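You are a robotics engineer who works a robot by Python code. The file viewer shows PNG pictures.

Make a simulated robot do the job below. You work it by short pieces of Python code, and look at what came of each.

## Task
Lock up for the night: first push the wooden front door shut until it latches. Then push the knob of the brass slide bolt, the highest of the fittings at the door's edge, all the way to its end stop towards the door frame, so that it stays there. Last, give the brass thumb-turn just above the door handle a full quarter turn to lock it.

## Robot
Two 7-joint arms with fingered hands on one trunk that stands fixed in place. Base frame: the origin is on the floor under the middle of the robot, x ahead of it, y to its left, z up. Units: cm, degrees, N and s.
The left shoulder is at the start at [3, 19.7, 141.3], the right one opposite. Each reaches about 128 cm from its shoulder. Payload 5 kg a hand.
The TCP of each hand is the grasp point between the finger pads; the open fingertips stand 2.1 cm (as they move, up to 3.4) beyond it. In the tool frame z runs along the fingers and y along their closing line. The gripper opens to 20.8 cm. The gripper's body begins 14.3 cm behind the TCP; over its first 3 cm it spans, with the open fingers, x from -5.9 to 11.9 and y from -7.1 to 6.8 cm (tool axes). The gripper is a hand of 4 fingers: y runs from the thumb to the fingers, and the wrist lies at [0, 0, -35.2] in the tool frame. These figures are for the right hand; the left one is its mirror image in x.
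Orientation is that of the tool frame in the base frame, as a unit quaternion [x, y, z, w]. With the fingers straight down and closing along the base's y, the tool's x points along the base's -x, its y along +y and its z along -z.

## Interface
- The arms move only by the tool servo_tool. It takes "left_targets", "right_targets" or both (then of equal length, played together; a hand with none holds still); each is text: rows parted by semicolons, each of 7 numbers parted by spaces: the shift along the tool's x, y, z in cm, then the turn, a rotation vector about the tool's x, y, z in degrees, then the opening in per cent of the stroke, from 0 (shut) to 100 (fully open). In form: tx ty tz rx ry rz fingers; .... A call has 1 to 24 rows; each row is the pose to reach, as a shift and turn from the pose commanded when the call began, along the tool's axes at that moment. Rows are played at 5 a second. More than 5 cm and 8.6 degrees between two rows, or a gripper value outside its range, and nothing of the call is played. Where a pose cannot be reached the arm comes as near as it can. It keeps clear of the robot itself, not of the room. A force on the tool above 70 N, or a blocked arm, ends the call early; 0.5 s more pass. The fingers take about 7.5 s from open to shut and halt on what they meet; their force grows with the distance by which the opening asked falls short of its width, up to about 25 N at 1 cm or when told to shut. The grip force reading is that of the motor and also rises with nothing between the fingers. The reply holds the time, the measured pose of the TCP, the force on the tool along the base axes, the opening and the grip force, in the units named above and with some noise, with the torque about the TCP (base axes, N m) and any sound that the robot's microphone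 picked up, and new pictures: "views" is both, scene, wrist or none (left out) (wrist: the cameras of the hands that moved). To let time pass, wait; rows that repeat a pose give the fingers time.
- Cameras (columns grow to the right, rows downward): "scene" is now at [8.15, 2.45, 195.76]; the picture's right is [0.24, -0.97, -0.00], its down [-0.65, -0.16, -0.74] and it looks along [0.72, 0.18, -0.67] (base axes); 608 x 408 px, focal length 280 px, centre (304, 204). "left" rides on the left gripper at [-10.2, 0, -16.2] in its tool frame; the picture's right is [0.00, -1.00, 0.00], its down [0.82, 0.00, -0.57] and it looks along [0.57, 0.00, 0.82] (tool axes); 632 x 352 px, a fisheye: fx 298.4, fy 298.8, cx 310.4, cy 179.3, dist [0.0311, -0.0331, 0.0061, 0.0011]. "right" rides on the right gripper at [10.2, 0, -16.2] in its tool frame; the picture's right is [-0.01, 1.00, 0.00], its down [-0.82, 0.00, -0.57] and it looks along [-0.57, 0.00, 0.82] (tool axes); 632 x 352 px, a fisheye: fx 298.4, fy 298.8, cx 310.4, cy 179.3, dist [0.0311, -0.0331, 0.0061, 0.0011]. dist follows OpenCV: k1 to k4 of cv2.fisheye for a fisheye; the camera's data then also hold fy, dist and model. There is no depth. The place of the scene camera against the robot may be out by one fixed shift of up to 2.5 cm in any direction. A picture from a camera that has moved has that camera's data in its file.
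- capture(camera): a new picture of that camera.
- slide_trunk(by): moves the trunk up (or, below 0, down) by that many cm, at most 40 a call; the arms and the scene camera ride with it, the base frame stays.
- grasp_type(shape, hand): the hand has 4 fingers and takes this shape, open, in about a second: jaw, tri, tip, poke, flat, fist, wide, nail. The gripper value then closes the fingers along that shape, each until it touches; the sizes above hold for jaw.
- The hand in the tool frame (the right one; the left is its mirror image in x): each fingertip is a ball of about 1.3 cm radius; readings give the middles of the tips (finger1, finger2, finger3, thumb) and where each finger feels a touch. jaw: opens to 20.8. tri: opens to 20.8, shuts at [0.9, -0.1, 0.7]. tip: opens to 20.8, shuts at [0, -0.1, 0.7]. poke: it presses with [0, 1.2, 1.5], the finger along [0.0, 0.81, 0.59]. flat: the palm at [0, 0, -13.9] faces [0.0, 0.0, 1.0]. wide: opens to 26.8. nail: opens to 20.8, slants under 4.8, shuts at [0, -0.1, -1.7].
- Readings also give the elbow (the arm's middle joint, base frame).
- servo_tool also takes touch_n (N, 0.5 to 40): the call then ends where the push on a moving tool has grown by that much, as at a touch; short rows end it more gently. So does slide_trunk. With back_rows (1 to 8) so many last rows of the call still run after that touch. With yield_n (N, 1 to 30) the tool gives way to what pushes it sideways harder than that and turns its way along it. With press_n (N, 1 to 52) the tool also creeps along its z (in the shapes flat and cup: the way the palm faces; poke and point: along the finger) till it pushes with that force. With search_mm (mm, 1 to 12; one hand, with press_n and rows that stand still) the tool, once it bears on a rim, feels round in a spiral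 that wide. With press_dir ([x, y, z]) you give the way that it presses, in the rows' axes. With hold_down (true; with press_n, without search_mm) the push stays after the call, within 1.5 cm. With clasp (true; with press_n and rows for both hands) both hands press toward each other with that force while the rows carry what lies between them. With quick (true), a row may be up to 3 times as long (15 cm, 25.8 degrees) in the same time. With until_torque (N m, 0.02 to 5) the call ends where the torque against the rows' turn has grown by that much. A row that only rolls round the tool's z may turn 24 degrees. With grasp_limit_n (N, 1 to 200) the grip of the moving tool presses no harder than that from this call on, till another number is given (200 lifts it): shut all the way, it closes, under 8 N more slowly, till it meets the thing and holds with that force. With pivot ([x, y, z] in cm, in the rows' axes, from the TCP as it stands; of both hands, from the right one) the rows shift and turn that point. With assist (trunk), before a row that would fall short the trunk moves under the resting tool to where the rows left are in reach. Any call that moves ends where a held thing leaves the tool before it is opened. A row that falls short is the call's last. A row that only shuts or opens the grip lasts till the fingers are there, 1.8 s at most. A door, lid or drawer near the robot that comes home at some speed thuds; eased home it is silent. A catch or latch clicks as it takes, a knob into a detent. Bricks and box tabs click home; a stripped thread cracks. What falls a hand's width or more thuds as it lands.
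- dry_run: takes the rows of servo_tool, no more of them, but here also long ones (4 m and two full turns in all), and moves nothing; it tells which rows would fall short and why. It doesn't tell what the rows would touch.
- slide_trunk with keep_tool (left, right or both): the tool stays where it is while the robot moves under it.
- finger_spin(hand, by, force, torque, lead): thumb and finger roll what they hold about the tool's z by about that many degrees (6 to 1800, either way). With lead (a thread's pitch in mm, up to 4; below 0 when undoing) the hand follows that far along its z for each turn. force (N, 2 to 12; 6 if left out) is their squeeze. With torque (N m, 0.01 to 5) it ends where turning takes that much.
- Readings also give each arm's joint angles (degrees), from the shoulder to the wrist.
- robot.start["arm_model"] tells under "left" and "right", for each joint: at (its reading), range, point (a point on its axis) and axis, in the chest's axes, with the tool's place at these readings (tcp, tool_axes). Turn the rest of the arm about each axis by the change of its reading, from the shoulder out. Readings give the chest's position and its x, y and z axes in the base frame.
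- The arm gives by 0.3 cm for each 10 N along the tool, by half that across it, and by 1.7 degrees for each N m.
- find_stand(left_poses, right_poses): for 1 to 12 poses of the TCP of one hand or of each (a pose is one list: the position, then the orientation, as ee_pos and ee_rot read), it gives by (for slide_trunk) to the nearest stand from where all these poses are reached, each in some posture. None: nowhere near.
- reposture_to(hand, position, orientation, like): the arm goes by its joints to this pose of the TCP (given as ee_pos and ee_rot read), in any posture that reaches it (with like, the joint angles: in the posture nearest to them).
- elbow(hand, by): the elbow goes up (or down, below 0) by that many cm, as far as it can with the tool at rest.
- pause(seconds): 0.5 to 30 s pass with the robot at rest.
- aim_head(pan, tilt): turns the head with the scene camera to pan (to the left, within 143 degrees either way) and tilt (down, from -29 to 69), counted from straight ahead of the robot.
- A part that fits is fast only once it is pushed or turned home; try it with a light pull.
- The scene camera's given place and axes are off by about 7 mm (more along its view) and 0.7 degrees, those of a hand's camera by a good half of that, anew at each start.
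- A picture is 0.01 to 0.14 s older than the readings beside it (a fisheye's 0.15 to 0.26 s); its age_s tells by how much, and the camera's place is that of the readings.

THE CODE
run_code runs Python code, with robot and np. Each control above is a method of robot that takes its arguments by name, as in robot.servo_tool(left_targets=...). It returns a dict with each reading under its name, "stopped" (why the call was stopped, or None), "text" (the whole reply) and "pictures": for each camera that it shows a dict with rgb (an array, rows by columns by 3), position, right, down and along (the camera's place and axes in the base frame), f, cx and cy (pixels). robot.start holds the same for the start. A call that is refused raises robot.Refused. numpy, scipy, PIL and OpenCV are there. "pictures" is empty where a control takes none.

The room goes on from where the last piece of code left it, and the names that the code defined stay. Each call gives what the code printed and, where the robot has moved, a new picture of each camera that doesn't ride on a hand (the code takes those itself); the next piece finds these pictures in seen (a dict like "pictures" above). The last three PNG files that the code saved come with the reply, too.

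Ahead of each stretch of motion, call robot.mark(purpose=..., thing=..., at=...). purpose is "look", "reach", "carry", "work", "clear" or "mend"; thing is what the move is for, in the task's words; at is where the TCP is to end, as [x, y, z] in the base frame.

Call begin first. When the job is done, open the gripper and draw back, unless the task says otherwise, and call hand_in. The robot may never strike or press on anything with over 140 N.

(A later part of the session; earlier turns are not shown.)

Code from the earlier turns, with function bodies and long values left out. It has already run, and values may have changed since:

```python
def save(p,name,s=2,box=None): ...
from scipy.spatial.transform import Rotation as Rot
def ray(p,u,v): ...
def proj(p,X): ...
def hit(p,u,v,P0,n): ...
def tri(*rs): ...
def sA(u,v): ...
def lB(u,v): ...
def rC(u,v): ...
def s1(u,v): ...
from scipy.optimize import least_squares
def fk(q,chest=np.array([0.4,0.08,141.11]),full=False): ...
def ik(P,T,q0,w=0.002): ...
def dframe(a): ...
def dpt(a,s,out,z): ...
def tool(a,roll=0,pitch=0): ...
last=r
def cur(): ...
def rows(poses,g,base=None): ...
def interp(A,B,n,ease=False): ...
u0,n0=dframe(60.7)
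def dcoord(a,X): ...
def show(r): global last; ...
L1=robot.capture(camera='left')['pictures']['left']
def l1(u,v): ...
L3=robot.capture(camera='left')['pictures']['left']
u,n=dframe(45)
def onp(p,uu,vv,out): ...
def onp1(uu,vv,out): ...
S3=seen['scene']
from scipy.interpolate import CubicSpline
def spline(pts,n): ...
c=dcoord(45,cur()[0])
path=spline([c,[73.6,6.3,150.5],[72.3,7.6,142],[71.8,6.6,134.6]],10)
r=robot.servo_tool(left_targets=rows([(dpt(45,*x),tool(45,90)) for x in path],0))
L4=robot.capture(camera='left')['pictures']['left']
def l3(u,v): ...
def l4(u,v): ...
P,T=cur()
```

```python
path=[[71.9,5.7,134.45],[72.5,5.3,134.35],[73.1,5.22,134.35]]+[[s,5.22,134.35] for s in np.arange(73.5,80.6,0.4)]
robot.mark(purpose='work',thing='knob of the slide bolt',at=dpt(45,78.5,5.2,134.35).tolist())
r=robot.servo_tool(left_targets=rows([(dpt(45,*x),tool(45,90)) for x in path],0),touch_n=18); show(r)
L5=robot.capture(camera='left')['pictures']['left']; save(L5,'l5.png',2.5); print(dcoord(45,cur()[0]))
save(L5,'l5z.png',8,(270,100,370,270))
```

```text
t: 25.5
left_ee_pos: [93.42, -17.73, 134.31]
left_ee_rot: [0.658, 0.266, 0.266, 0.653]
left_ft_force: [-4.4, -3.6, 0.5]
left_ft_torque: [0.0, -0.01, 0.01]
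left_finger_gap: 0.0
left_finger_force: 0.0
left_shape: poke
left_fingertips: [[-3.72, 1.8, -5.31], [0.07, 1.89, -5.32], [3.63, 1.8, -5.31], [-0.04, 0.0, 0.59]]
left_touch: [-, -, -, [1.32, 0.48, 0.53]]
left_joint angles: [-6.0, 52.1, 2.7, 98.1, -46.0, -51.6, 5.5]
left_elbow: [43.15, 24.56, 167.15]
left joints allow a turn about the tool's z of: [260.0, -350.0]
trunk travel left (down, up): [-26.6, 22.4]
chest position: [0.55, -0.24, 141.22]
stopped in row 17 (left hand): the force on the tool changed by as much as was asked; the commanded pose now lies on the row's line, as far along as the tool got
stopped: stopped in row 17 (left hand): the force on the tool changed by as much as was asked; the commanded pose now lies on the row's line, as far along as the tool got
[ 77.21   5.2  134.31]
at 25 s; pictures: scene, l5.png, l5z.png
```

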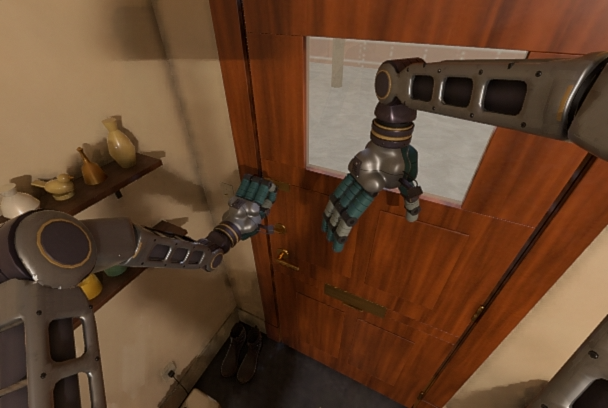

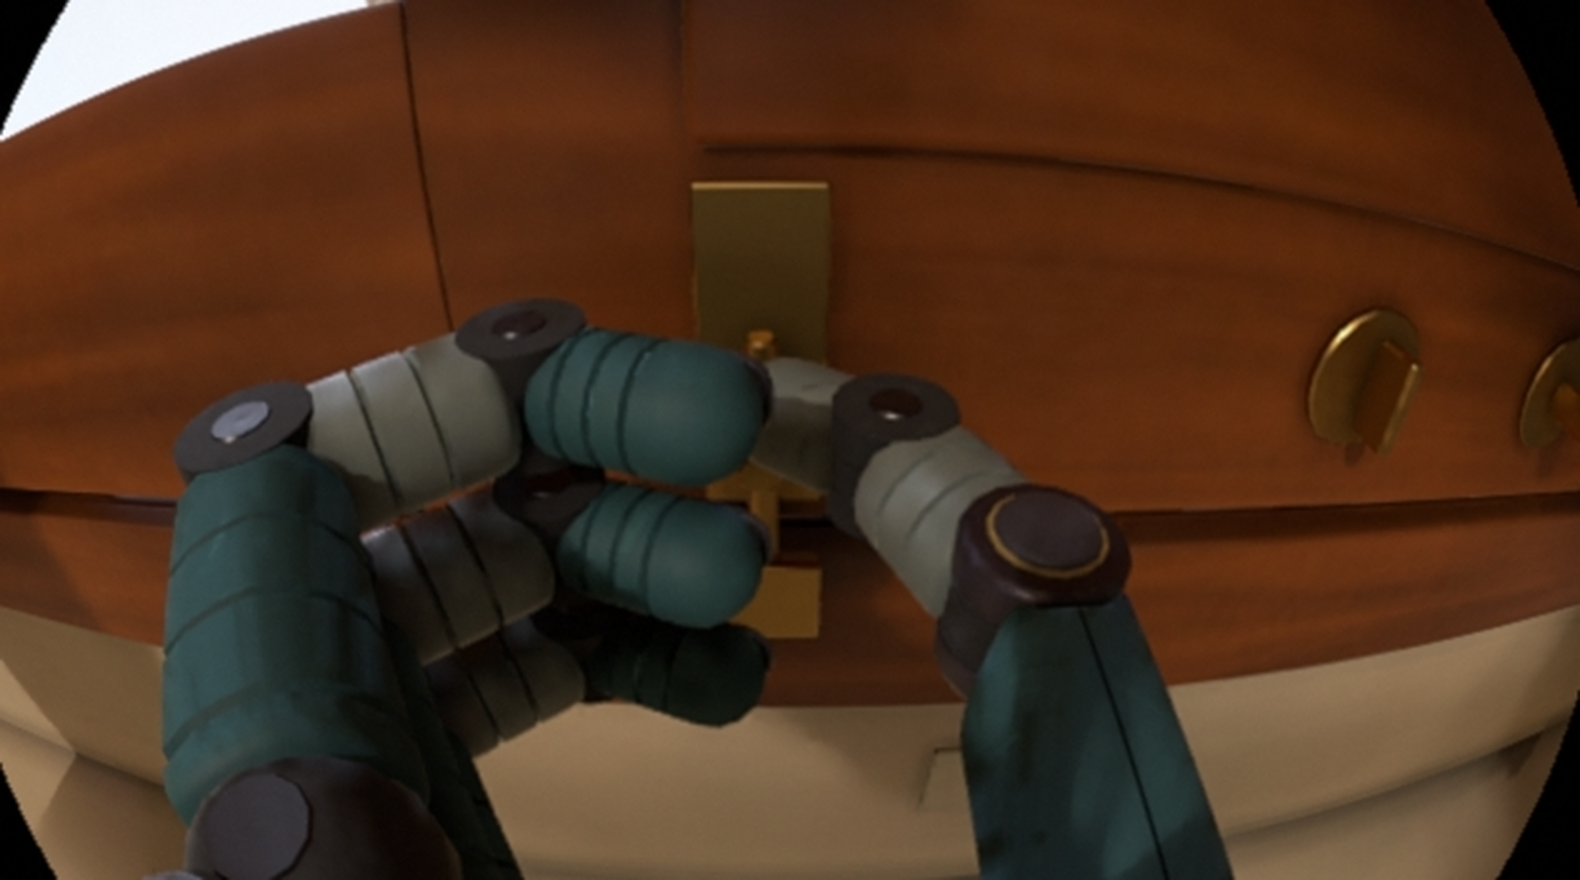

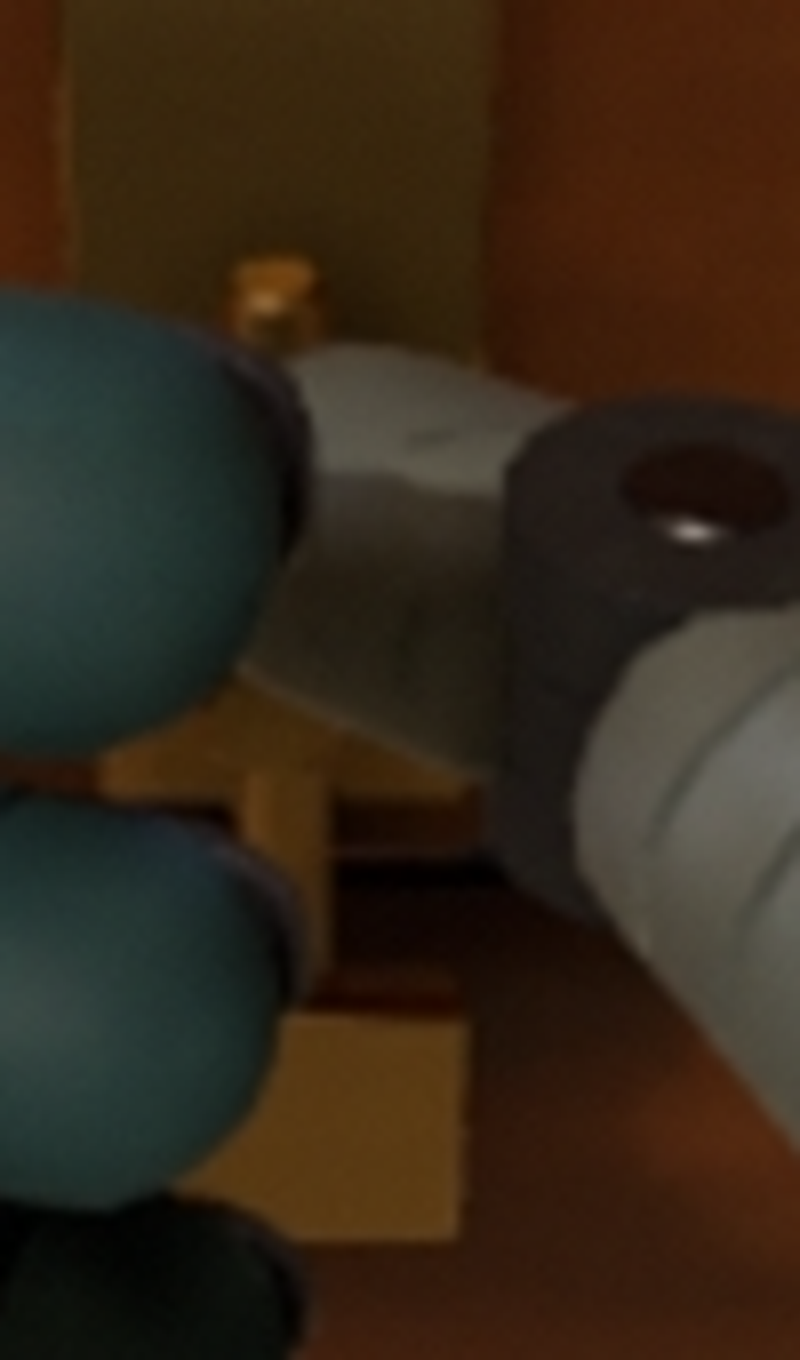

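```python
print('rod rear now',onp(L5,270+275/8,100+305/8,2.6),' before',onp(L3,450+722/8,110+328/8,2.6))
print('plate',onp(L5,693/2.5,185/2.5,1.3),onp(L5,828/2.5,185/2.5,1.3))
save(L5,'l5t.png',12,(505,112,585,192))
def t4(u,v): return (485+u/12,155+v/12)
rim=[(195,560),(230,660),(330,712),(230,440),(330,330),(450,220),(560,185),(660,215),(718,310),(705,410)]
pts=np.array([onp(L4,*t4(*x),1.4) for x in rim])[:,[0,2]]
f=least_squares(lambda c:np.linalg.norm(pts-c[:2],axis=1)-c[2],[77,112,2.7]);print('rose',f.x,f.fun)
for o in [3.2,3.6,4.0,4.4]:
    print(o,[onp(L4,*t4(*x),o) for x in [(648,437),(695,452),(480,790),(535,792)]])
print('base',[onp(L4,*t4(*x),1.4) for x in [(540,320),(395,660)]])
```

```text
rod rear now [ 76.53   2.6  134.75]  before [ 72.87   2.6  135.26]
plate [ 72.26   1.3  136.6 ] [ 72.27   1.3  132.93]
rose [ 77.76 111.42   2.97] [ 0.06 -0.06 -0.01  0.09 -0.14  0.05  0.03 -0.06  0.02  0.03]
3.2 [array([ 76.14,   3.2 , 111.29]), array([ 76.32,   3.2 , 110.57]), array([ 80.13,   3.2 , 111.2 ]), array([ 80.21,   3.2 , 110.42])]
3.6 [array([ 75.83,   3.6 , 111.77]), array([ 76.  ,   3.6 , 111.07]), array([ 79.74,   3.6 , 111.68]), array([ 79.82,   3.6 , 110.92])]
4.0 [array([ 75.53,   4.  , 112.26]), array([ 75.69,   4.  , 111.57]), array([ 79.35,   4.  , 112.17]), array([ 79.43,   4.  , 111.42])]
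4.4 [array([ 75.22,   4.4 , 112.74]), array([ 75.38,   4.4 , 112.07]), array([ 78.96,   4.4 , 112.65]), array([ 79.03,   4.4 , 111.92])]
base [array([ 76.2,   1.4, 111.3]), array([ 80.09,   1.4 , 111.15])]
at 25 s; pictures: l5t.png
```

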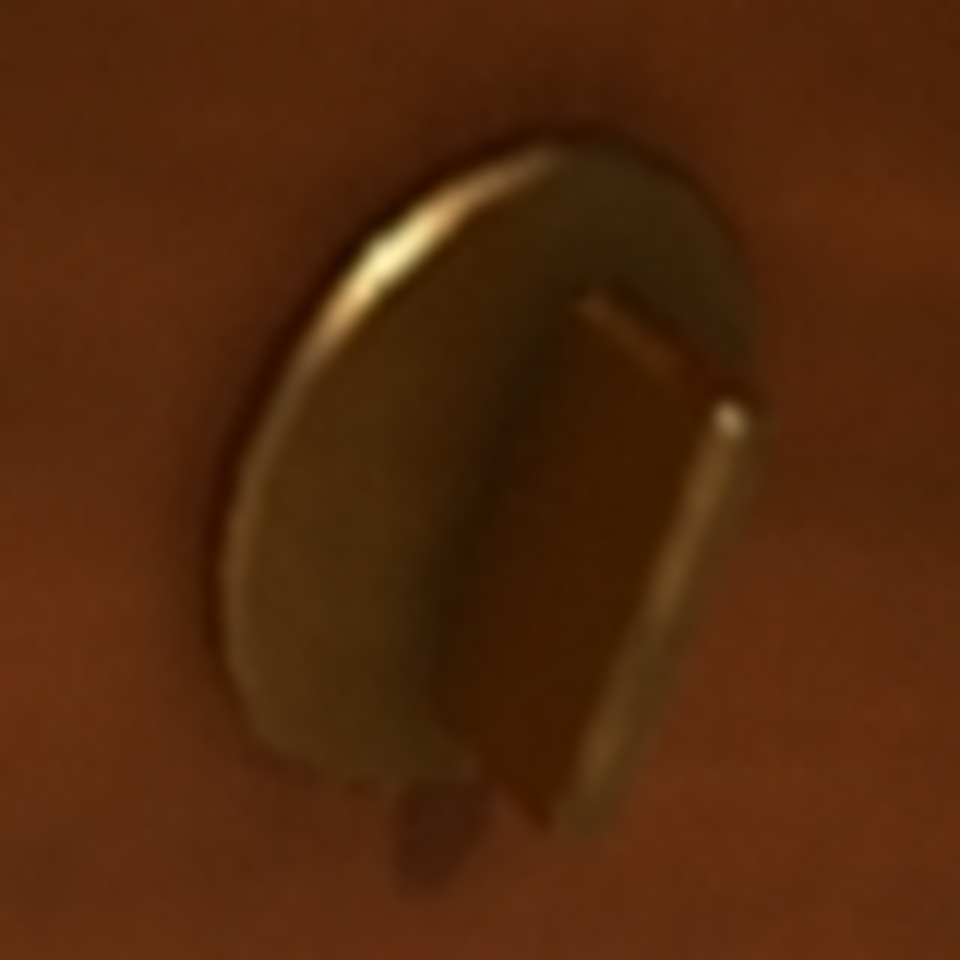

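```python
print('switch toggle',onp(L3,1268/2.5,797/2.5,0.5), 'plate corner',dcoord(45,tri(l4(920,778),ray(L3,1222/2.5,768/2.5))[0]))
c=dcoord(45,cur()[0])
path=spline([c,[76.5,7.6,133.6],[76.9,10.5,126],[77.8,11,111.5]],11)
print(path)
robot.mark(purpose='reach',thing='thumb-turn',at=dpt(45,77.8,4.1,111.5).tolist())
r=robot.servo_tool(left_targets=rows([(dpt(45,*x),tool(45,90)) for x in path],0)); show(r)
if r['stopped'] is None:
    show(robot.grasp_type(shape='tip',hand='left'))
    L6=robot.capture(camera='left')['pictures']['left']; save(L6,'l6.png',2.5); print(dcoord(45,cur()[0]))
```

```text
switch toggle [105.69   0.5  120.05] plate corner [101.96  -0.63 125.56]
[[ 76.82   6.44 134.04]
 [ 76.41   8.02 133.32]
 [ 76.3    9.33 131.59]
 [ 76.54  10.14 128.84]
 [ 76.95  10.54 125.55]
 [ 77.28  10.79 122.33]
 [ 77.5   10.92 119.36]
 [ 77.63  10.98 116.71]
 [ 77.72  11.   114.46]
 [ 77.77  11.   112.69]
 [ 77.8   11.   111.5 ]]
t: 28.1
left_ee_pos: [89.97, -13.11, 111.67]
left_ee_rot: [0.649, 0.275, 0.275, 0.654]
left_ft_force: [0.8, 0.3, -0.3]
left_ft_torque: [0.04, 0.0, 0.02]
left_finger_gap: 0.0
left_finger_force: 0.1
left_shape: poke
left_fingertips: [[-3.72, 1.8, -5.31], [0.07, 1.89, -5.32], [3.63, 1.8, -5.31], [-0.08, 0.03, 0.59]]
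left_joint angles: [1.7, 71.3, -0.9, 95.0, -47.9, -67.9, -3.7]
left_elbow: [49.66, 24.93, 151.36]
left joints allow a turn about the tool's z of: [240.0, -340.0]
trunk travel left (down, up): [-26.6, 22.4]
chest position: [0.59, -0.18, 141.26]
stopped: None
t: 29.0
left_ee_pos: [89.81, -13.13, 111.6]
left_ee_rot: [0.65, 0.275, 0.275, 0.653]
left_ft_force: [-0.6, -0.2, 0.9]
left_ft_torque: [0.0, -0.04, -0.03]
left_finger_gap: 20.68
left_finger_force: 0.1
left_shape: tip
left_fingertips: [[-3.7, 16.11, -1.72], [-0.12, 11.39, 0.92], [3.68, 16.03, -1.71], [-0.06, -11.24, 0.88]]
left_joint angles: [1.6, 71.2, -0.9, 95.2, -47.7, -67.7, -3.8]
left_elbow: [49.66, 24.93, 151.36]
trunk travel left (down, up): [-26.6, 22.4]
chest position: [0.57, -0.18, 141.25]
stopped: None
[ 77.91  11.   111.6 ]
at 29 s; pictures: scene, l6.png
```

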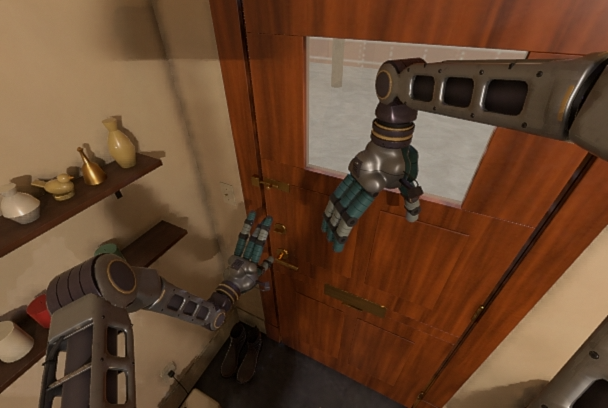

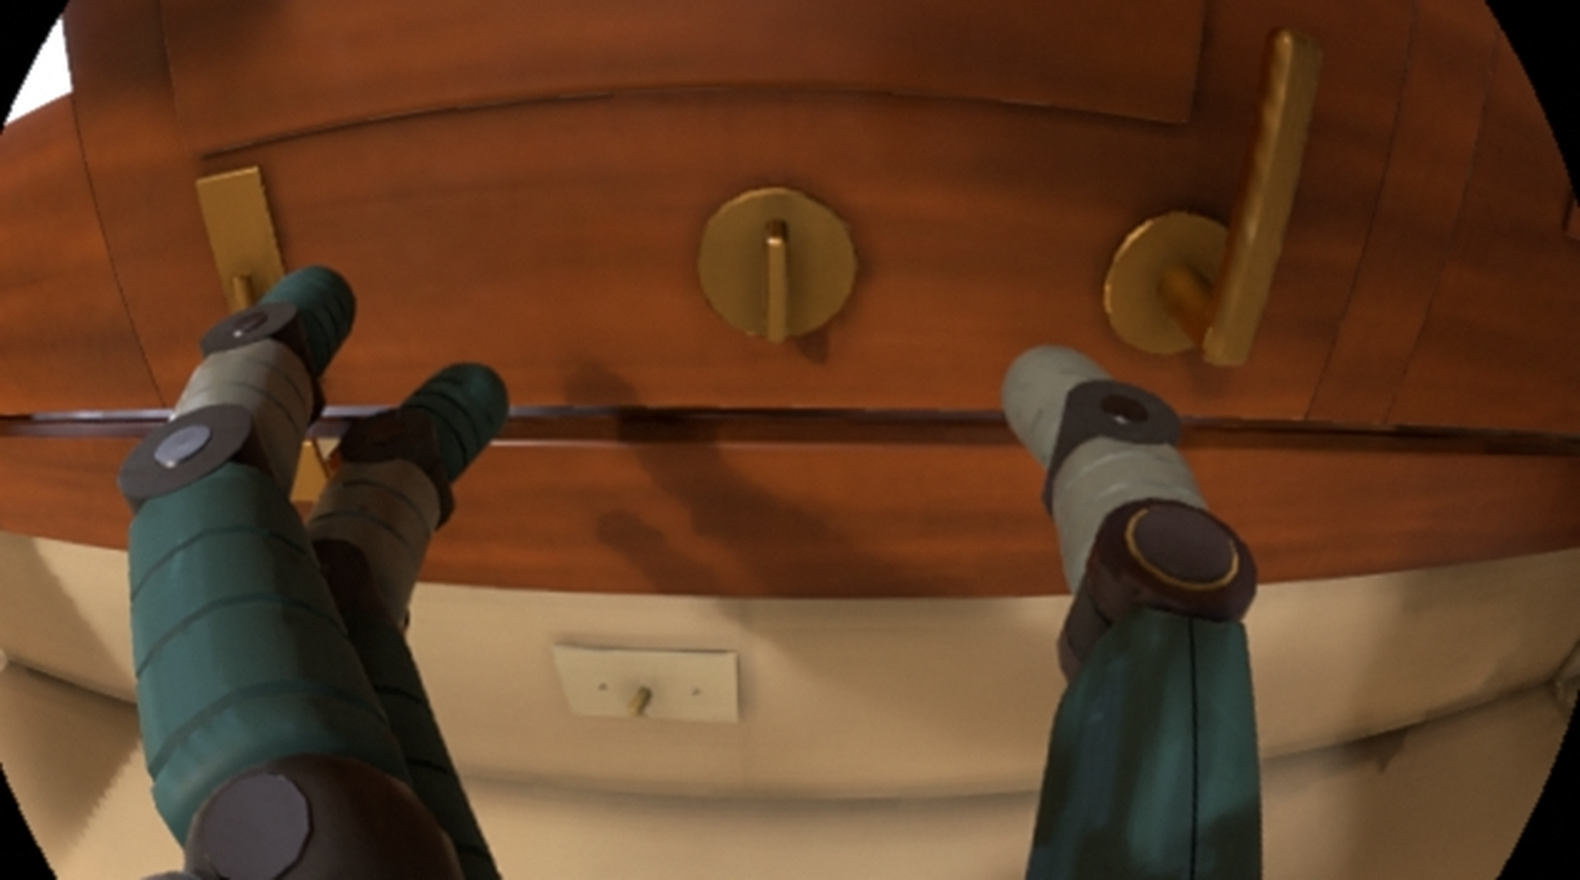

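```python
def l6(u,v): return ray(L6,u/2.5,v/2.5)
def t5(u,v): return (505+u/12,112+v/12)
a,e=tri(l6(777,238),ray(L4,*t4(672,443)),ray(L5,*t5(742,408)));print('wing top near',dcoord(45,a),e)
b,e=tri(l6(778,343),ray(L4,*t4(507,792)),ray(L5,*t5(578,832)));print('wing top far',dcoord(45,b),e)
print('mid',dcoord(45,(a+b)/2))
rim=[(777,187),(699,262),(857,262),(722,208),(833,208),(722,317),(833,317)]
pts=np.array([onp(L6,x[0]/2.5,x[1]/2.5,1.4) for x in rim])[:,[0,2]]
f=least_squares(lambda c:np.linalg.norm(pts-c[:2],axis=1)-c[2],[77,112,2.7]);print('rose',f.x,f.fun)
print('rod rear',onp(L6,240/2.5,274/2.5,2.3),'plate',onp(L6,228/2.5,173/2.5,1.3))
print('plate corner tri',dcoord(45,tri(l6(258,167),ray(L5,828/2.5,184/2.5))[0]))
c=dcoord(45,cur()[0]); tgt=np.array([77.85,7.6,111.5])
path=[c+(tgt-c)*(i/24) for i in range(1,25)]
r=robot.servo_tool(left_targets=rows([(dpt(45,*x),tool(45,90)) for x in path],11)); show(r)
L7=robot.capture(camera='left')['pictures']['left']; save(L7,'l7.png',2.5); print(dcoord(45,cur()[0]))
```

```text
wing top near [ 75.84   3.6  111.57] [0.01, 0.08, 0.09]
wing top far [ 79.66   3.66 111.5 ] [0.07, 0.08, 0.13]
mid [ 77.75   3.63 111.53]
rose [ 77.7  111.54   2.95] [ 0.03 -0.06 -0.04  0.01  0.01  0.04  0.02]
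rod rear [ 76.52   2.3  134.06] plate [ 72.31   1.3  134.16]
plate corner tri [ 72.41   0.72 132.89]
t: 34.1
left_ee_pos: [92.37, -15.54, 111.39]
left_ee_rot: [0.652, 0.272, 0.272, 0.654]
left_ft_force: [0.2, -0.6, 0.8]
left_ft_torque: [0.03, 0.03, -0.03]
left_finger_gap: 2.4
left_finger_force: 0.0
left_shape: tip
left_fingertips: [[-3.71, 16.39, -2.01], [0.02, 2.39, 0.82], [3.73, 16.39, -1.99], [-0.01, -2.64, 0.46]]
left_joint angles: [0.3, 73.1, -0.1, 90.3, -47.6, -64.8, -1.9]
left_elbow: [49.93, 23.35, 150.81]
left joints allow a turn about the tool's z of: [240.0, -350.0]
trunk travel left (down, up): [-26.6, 22.4]
chest position: [0.59, -0.2, 141.25]
stopped: None
[ 78.02   7.49 111.39]
at 34 s; pictures: scene, l7.png
```

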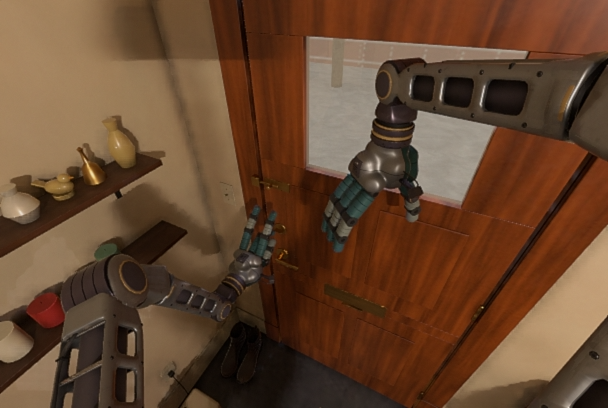

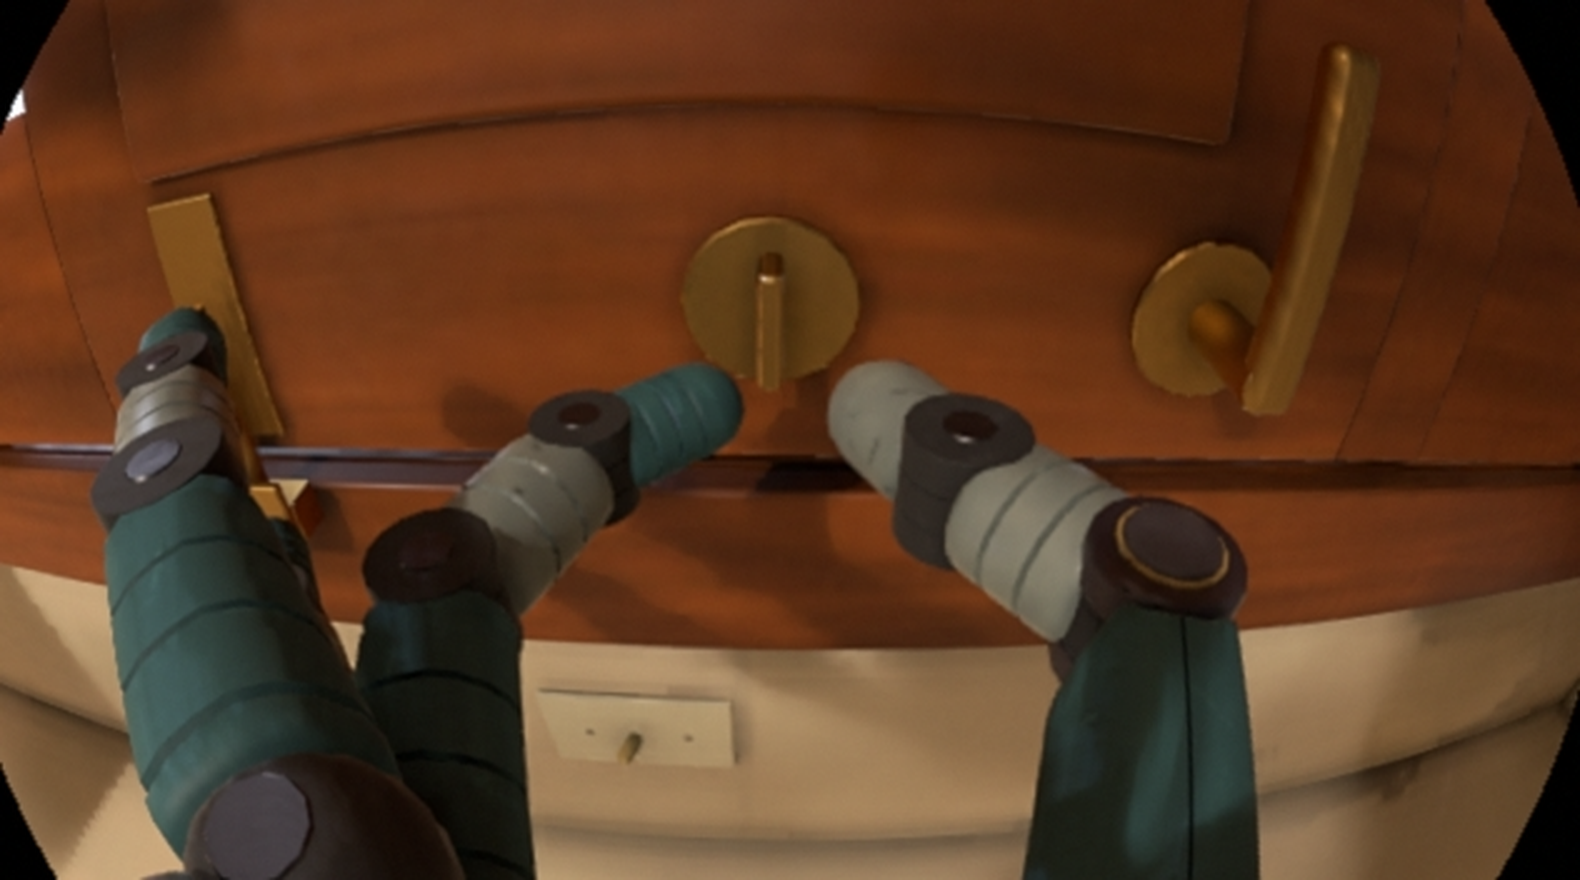

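```python
c=dcoord(45,cur()[0])
path=[[77.85,6.9,111.52],[77.68,6.3,111.65],[77.55,5.7,111.75],[77.52,5.2,111.75],[77.52,4.7,111.75],[77.52,4.3,111.75],[77.52,4.05,111.75],[77.52,3.85,111.75]]
r=robot.servo_tool(left_targets=rows([(dpt(45,*x),tool(45,90)) for x in path],11),touch_n=4); show(r)
print(dcoord(45,cur()[0]))
if dcoord(45,cur()[0])[1]<4.3:
    r=robot.servo_tool(left_targets='0 0 0 0 0 0 0; 0 0 0 0 0 0 0; 0 0 0 0 0 0 0',grasp_limit_n=20); show(r)
L8=robot.capture(camera='left')['pictures']['left']; save(L8,'l8.png',2.5); print(dcoord(45,cur()[0]))
save(L8,'l8z.png',8,(240,100,390,220))
```

```text
t: 36.4
left_ee_pos: [94.48, -18.54, 111.93]
left_ee_rot: [0.653, 0.27, 0.269, 0.654]
left_ft_force: [-0.8, 0.1, -0.3]
left_ft_torque: [0.0, -0.05, -0.06]
left_finger_gap: 2.4
left_finger_force: 0.1
left_shape: tip
left_fingertips: [[-3.71, 16.39, -2.01], [0.02, 2.39, 0.82], [3.73, 16.39, -1.99], [-0.01, -2.64, 0.46]]
left_touch: [-, [0.38, 2.17, 2.24], -, -]
left_joint angles: [-1.4, 75.0, 0.8, 85.2, -47.3, -61.5, -0.2]
left_elbow: [50.33, 21.43, 149.66]
left joints allow a turn about the tool's z of: [240.0, -350.0]
trunk travel left (down, up): [-26.6, 22.4]
chest position: [0.58, -0.2, 141.25]
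stopped: None
[ 77.39   3.87 111.93]
t: 38.5
left_ee_pos: [94.47, -18.65, 112.15]
left_ee_rot: [0.651, 0.269, 0.271, 0.656]
left_ft_force: [1.0, -0.5, 4.9]
left_mean force: [-0.55, 0.86, 2.81]
left_ft_torque: [-0.04, -0.04, 0.0]
left_finger_gap: 1.14
left_finger_force: 20.1
left_shape: tip
left_fingertips: [[-3.66, 13.91, -0.03], [-0.04, 1.19, 0.69], [3.71, 13.37, 0.07], [-0.03, -1.74, 0.31]]
left_touch: [-, [0.03, 0.3, 0.78], -, [0.02, -0.59, 0.42]]
left_joint angles: [-1.5, 74.9, 0.9, 85.2, -47.2, -61.5, -0.2]
left_elbow: [50.35, 21.19, 149.54]
left joints allow a turn about the tool's z of: [240.0, -350.0]
trunk travel left (down, up): [-26.6, 22.4]
chest position: [0.55, -0.21, 141.26]
stopped: None
[ 77.3    3.8  112.15]
at 38 s; pictures: scene, l8.png, l8z.png
```

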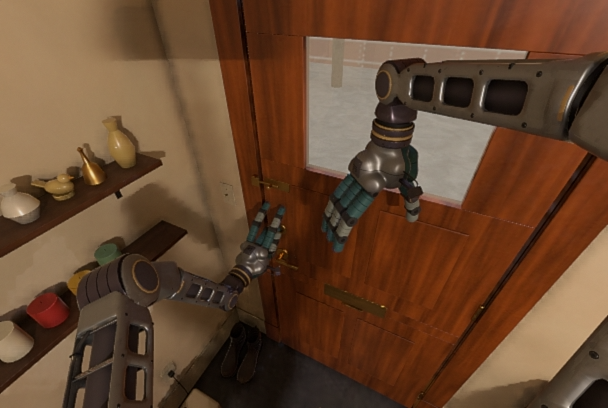

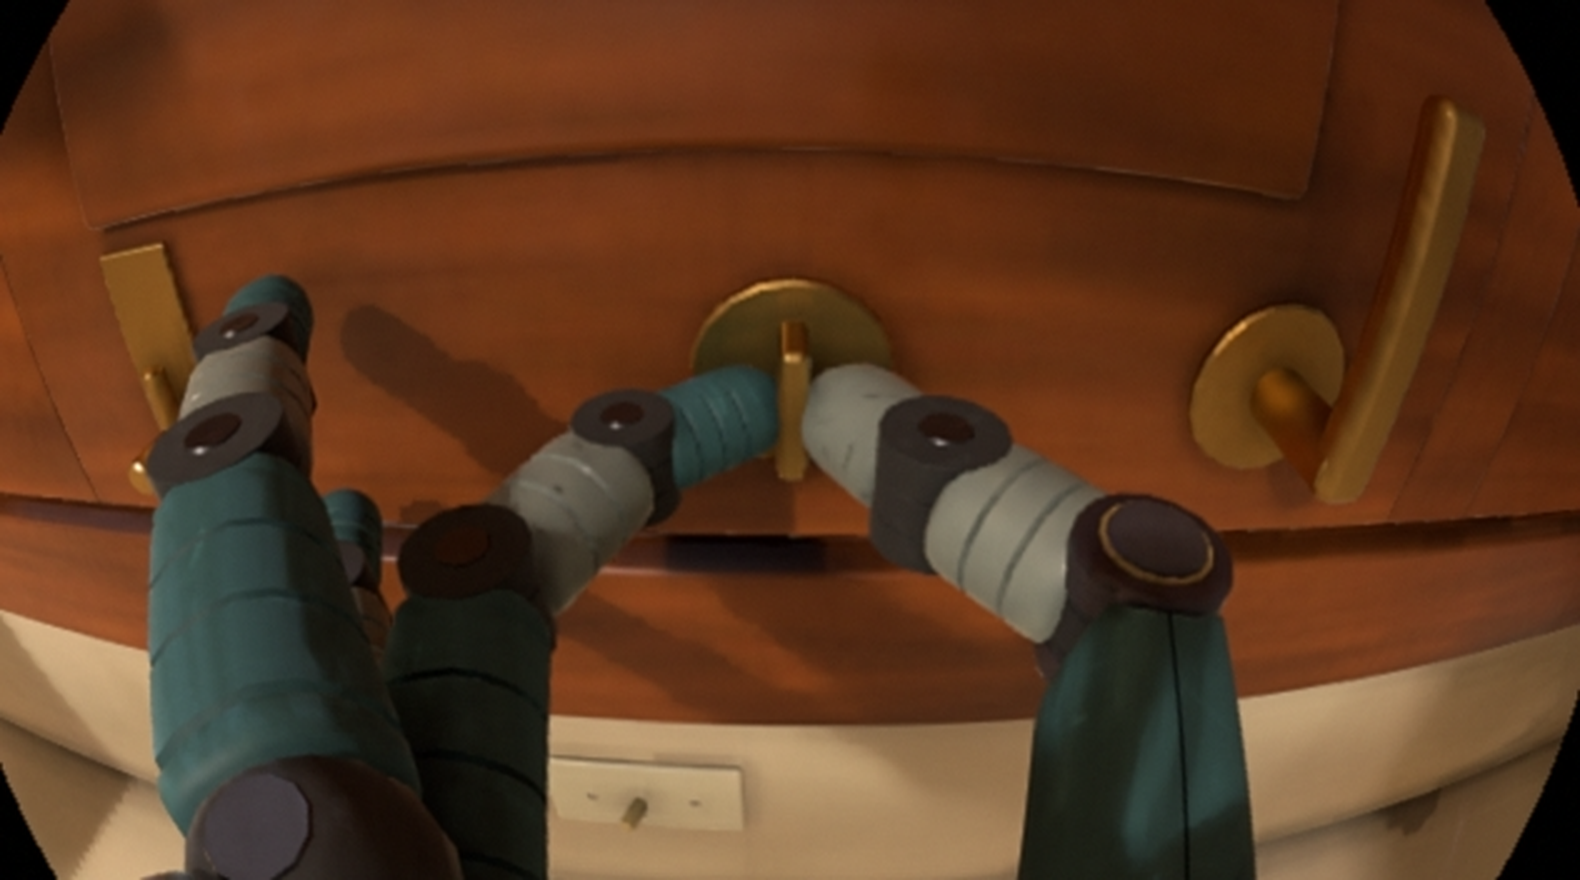

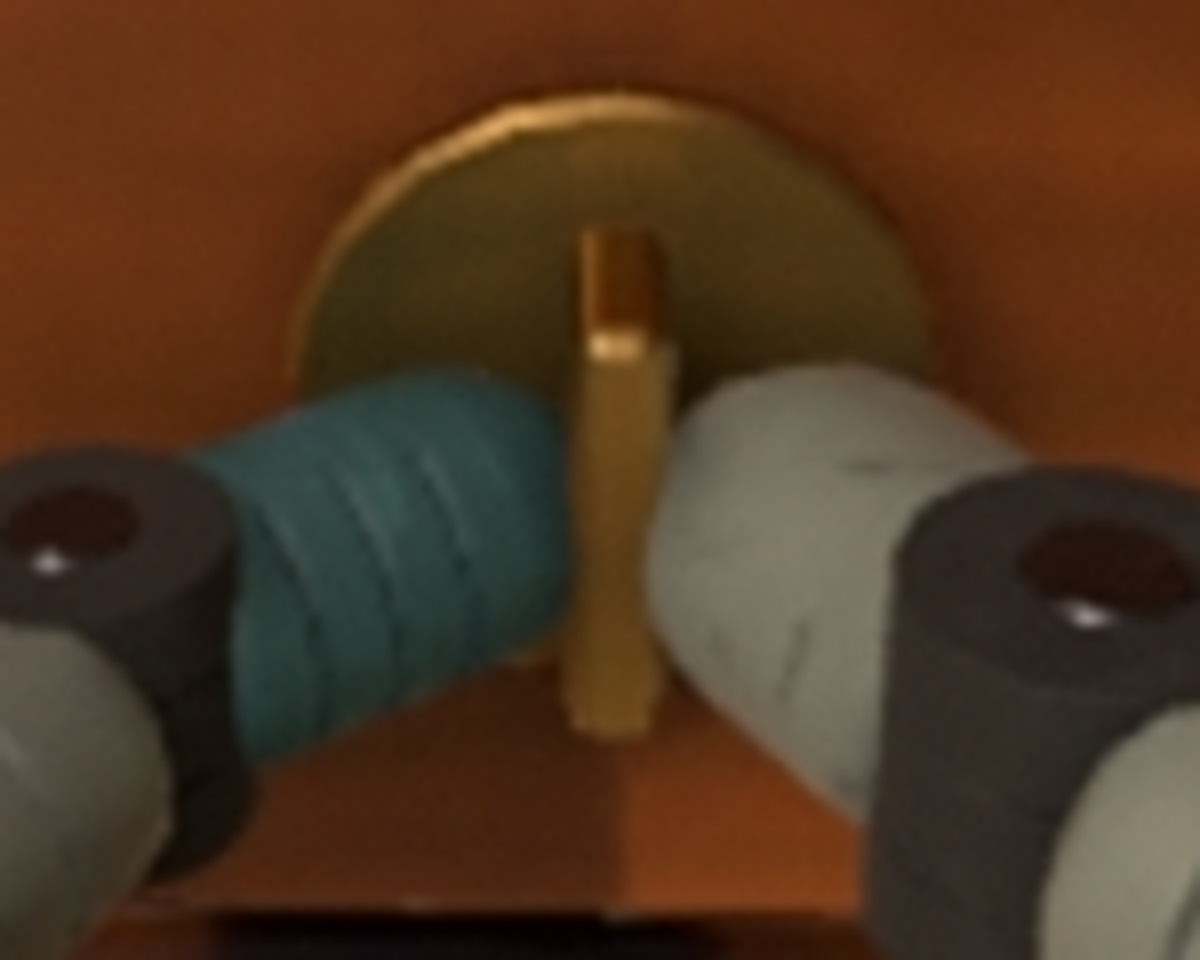

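```python
def line2d(obs):
    A=np.zeros((2,2));b=np.zeros(2)
    for p_,uu,vv in obs:
        o,d=ray(p_,uu/2.5,vv/2.5); o2=dcoord(45,o)[:2]; d2=np.array([d@u,-d@n]); d2/=np.linalg.norm(d2)
        M=np.eye(2)-np.outer(d2,d2);A+=M;b+=M@o2
    return np.linalg.solve(A,b)
print('frame outer',line2d([(L4,790,744),(L5,800,706),(L6,790,598),(L8,790,724),(L3,790,768),(L7,790,650)]))
print('frame inner',line2d([(L4,850,626),(L6,790,447),(L8,790,572),(L3,850,637),(L7,790,493)]))
print('door edge',line2d([(L4,850,600),(L6,790,409),(L8,790,536),(L3,850,609),(L7,790,456)]))
rr=robot.capture(camera='left'); print(rr['text'])
```

```text
frame outer [96.36  0.17]
frame inner [86.8  -0.11]
door edge [84.38  0.58]
taken
at 38 s; pictures: none, as the robot has not moved
```

```python
robot.mark(purpose='work',thing='thumb-turn',at=cur()[0].tolist())
def roll():
    return np.degrees(Rot.from_matrix(tool(45,90).T@cur()[1]).as_rotvec())
r=robot.servo_tool(left_targets='; '.join('0 0 0 0 0 %.1f 0'%(-a) for a in [3,7,11,15,19,23]),pivot=[0,-0.15,0],until_torque=0.35); show(r)
print('roll',roll(),'tq',np.array(r['left_ft_torque'])@n)
L9=robot.capture(camera='left')['pictures']['left']; save(L9,'l9.png',2.5); print(dcoord(45,cur()[0]))
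save(L9,'l9z.png',8,(240,100,390,220))
```

```text
t: 40.1
left_ee_pos: [94.53, -18.67, 112.01]
left_ee_rot: [0.587, 0.392, 0.138, 0.695]
left_ft_force: [-0.2, -0.4, 4.9]
left_ft_torque: [0.19, -0.32, -0.08]
left_finger_gap: 1.08
left_finger_force: 20.1
left_shape: tip
left_fingertips: [[-3.67, 12.6, 0.48], [0.03, 1.31, 0.66], [3.72, 12.47, 0.6], [-0.01, -1.88, 0.38]]
left_touch: [-, [0.39, 0.39, 0.68], -, [-0.46, -0.79, 0.4]]
left_joint angles: [2.5, 75.1, 6.6, 85.4, -49.4, -58.3, 18.8]
left_elbow: [50.35, 24.09, 148.58]
left joints allow a turn about the tool's z of: [260.0, -320.0]
trunk travel left (down, up): [-26.6, 22.4]
chest position: [0.52, -0.19, 141.26]
stopped: None
roll [ -0.21  -0.08 -22.5 ] tq 0.36062445840513924
[ 77.33   3.75 112.01]
at 40 s; pictures: scene, l9.png, l9z.png
```

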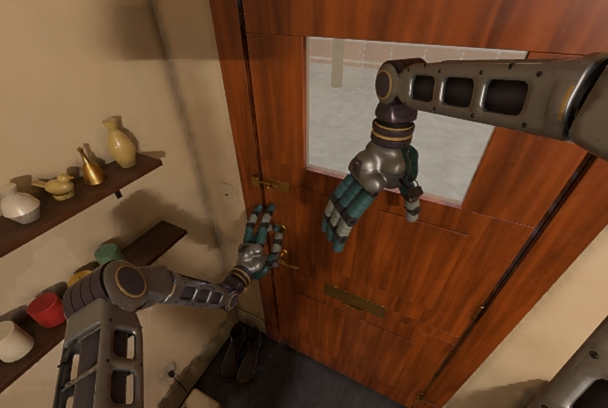

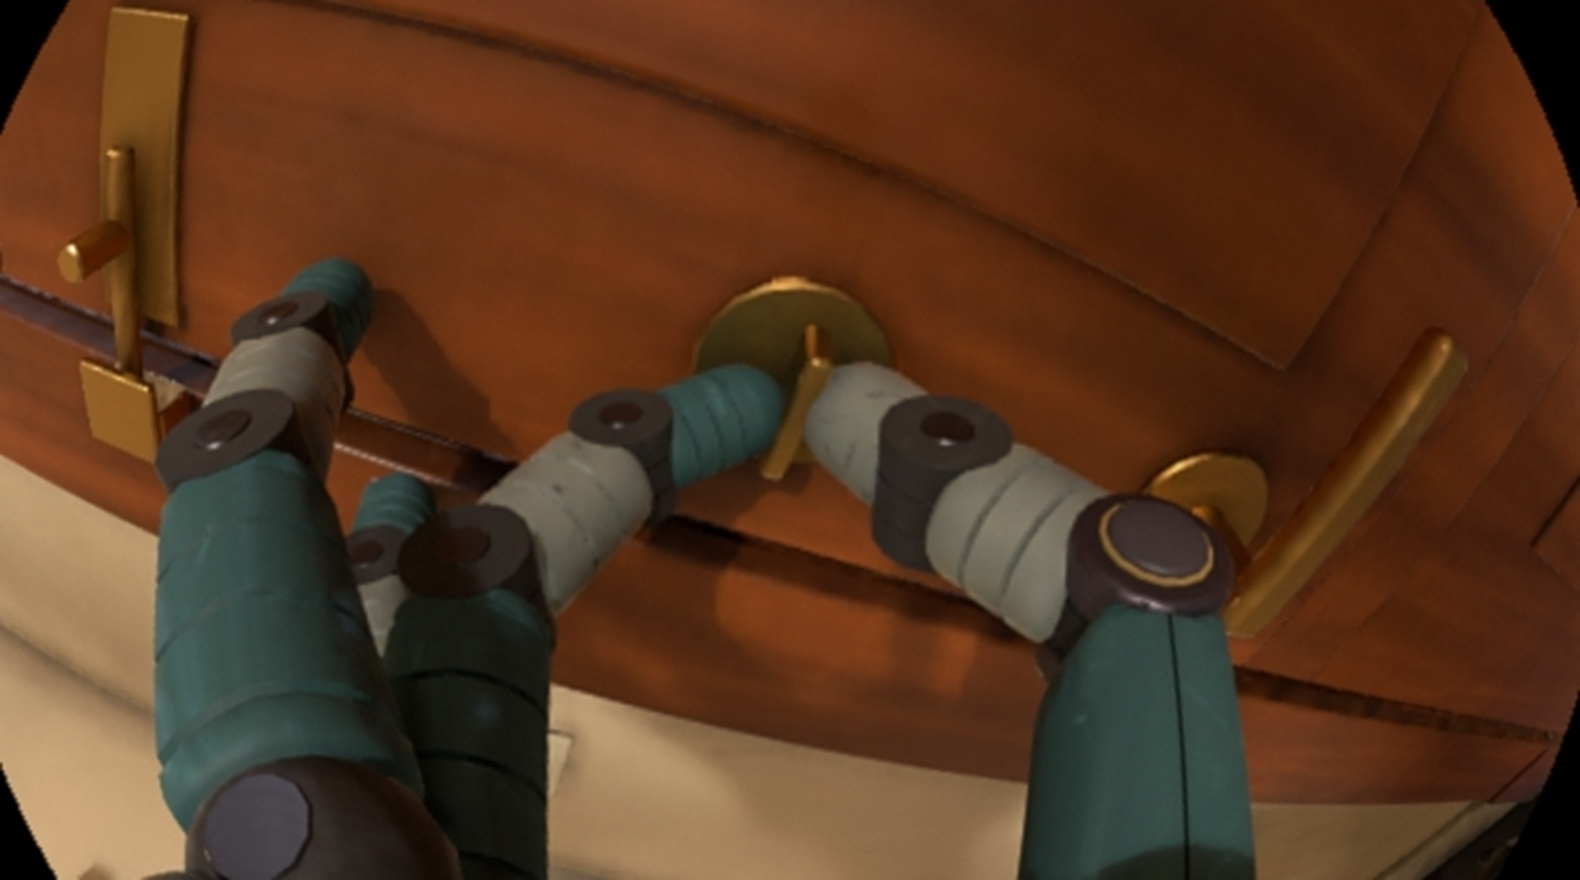

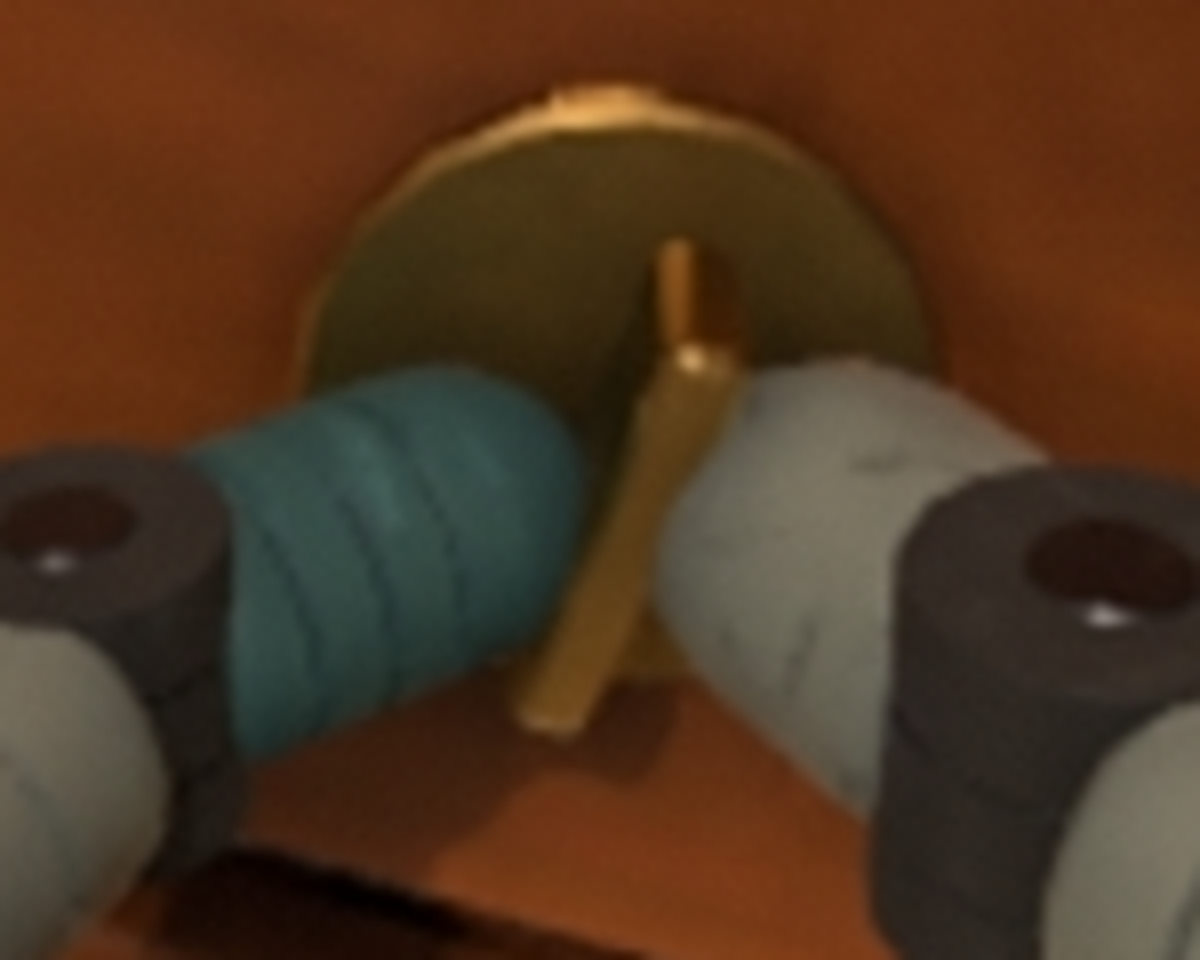

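```python
def wing(p_,a,b,box=(240,100),s=8):
    A=onp(p_,box[0]+a[0]/s,box[1]+a[1]/s,3.63);B=onp(p_,box[0]+b[0]/s,box[1]+b[1]/s,3.63)
    d=B-A; return round(float(np.degrees(np.arctan2(d[2],d[0]))),1),(A+B)/2,round(float(np.linalg.norm(d)),2)
print(wing(L8,(627,340),(612,738)))
print(wing(L9,(705,355),(548,732)))
print('knob',onp(L9,70/2.5,262/2.5,4.65),'rod rear',onp(L9,120/2.5,149/2.5,2.3))
```

```text
(0.8, array([ 77.77,   3.63, 111.7 ]), 3.85)
(-4.3, array([ 77.59,   3.63, 111.6 ]), 3.87)
knob [ 79.89   4.65 134.17] rod rear [ 76.97   2.3  134.06]
at 40 s; pictures: none, as the robot has not moved
```

```python
r=robot.servo_tool(left_targets='; '.join('0 0 0 0 0 %.1f 0'%(-a) for a in [3,6,9,12]),pivot=[0,-0.15,0],until_torque=0.15); show(r)
print('roll',roll(),'tq',np.array(r['left_ft_torque'])@n)
L10=robot.capture(camera='left')['pictures']['left']; print(dcoord(45,cur()[0]))
save(L10,'l10z.png',8,(240,100,390,220))
```

```text
t: 41.5
left_ee_pos: [94.49, -18.67, 112.06]
left_ee_rot: [0.561, 0.431, 0.087, 0.702]
left_ft_force: [-1.5, 1.6, 1.3]
left_ft_torque: [0.26, -0.36, 0.0]
left_finger_gap: 1.18
left_finger_force: 19.9
left_shape: tip
left_fingertips: [[-3.67, 12.6, 0.48], [0.03, 1.31, 0.66], [3.72, 12.47, 0.6], [-0.07, -2.07, 0.36]]
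left_touch: [-, [0.49, 0.48, 0.83], -, [-0.58, -1.03, 0.43]]
left_joint angles: [3.4, 75.0, 7.6, 85.4, -50.8, -57.3, 26.7]
left_elbow: [50.51, 24.43, 148.38]
left joints allow a turn about the tool's z of: [270.0, -320.0]
trunk travel left (down, up): [-26.6, 22.4]
chest position: [0.57, -0.19, 141.26]
stopped in row 4 (left hand): the torque grew by the amount asked; the commanded pose is now the measured one
stopped: stopped in row 4 (left hand): the torque grew by the amount asked; the commanded pose is now the measured one
roll [  0.11  -0.39 -30.47] tq 0.43840620433565947
[ 77.3    3.78 112.06]
at 41 s; pictures: scene, l10z.png
```

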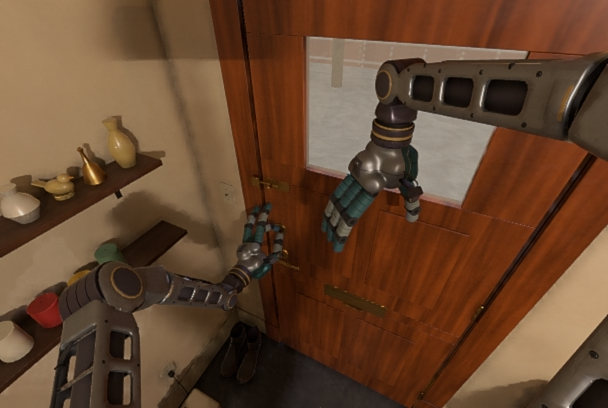

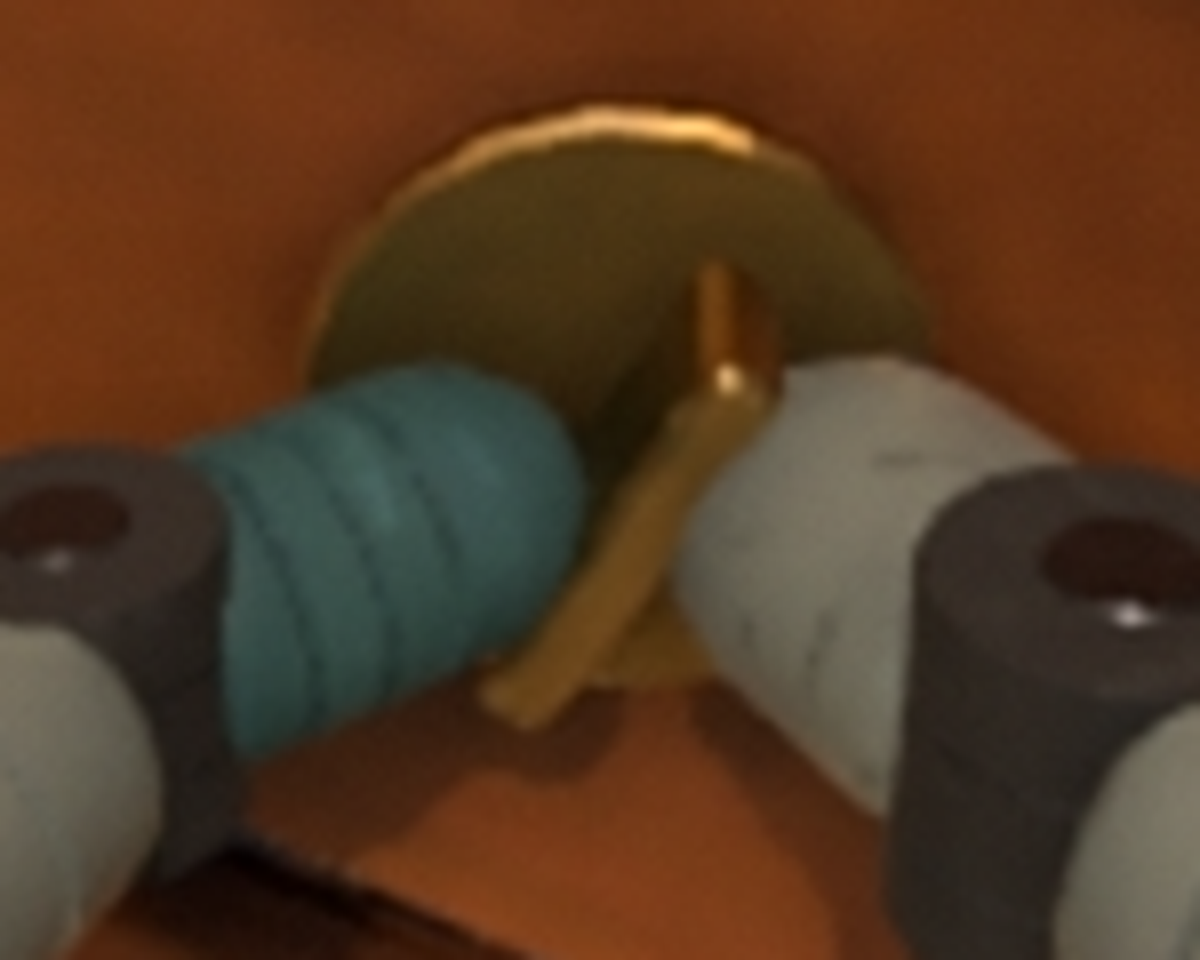

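```python
print(wing(L10,(745,380),(507,718)))
def R_(p_,a,b): return ray(p_,a/2.5,b/2.5)
X,e=tri(R_(L5,706,152),R_(L6,203,157),R_(L7,155,180),R_(L8,93,228),R_(L3,1328,303),R_(L4,712,316));print(dcoord(45,X),e)
X,e=tri(R_(L4,1548,370),R_(L6,1188,122),R_(L7,1228,143),R_(L8,1303,196),R_(L9,1283,368));print(dcoord(45,X),e)
X,e=tri(R_(L5,828,184),R_(L6,258,167),R_(L7,210,194),R_(L8,162,244),R_(L3,1385,343),R_(L4,831,347));print('plate',dcoord(45,X),e)
print(robot.dry_run(left_targets='0 0 0 0 0 70 0; 0 0 0 0 0 150 0')['text'])
```

```text
(-0.6, array([ 77.59,   3.63, 111.52]), 3.81)
[ 71.28   0.87 136.14] [0.19, 0.31, 0.38, 0.3, 0.36, 0.4]
[70.8   1.88 97.04] [0.15, 0.28, 0.07, 0.13, 0.49]
plate [ 72.3    1.03 132.69] [0.22, 0.09, 0.13, 0.02, 0.2, 0.04]
every row is in reach
left fingertips at the last pose, as now bent (base frame): [[88.3, -25.6, 102.9], [94.2, -20.0, 111.5], [85.9, -28.0, 109.4], [96.2, -17.6, 113.2]]
at 41 s; pictures: scene
```

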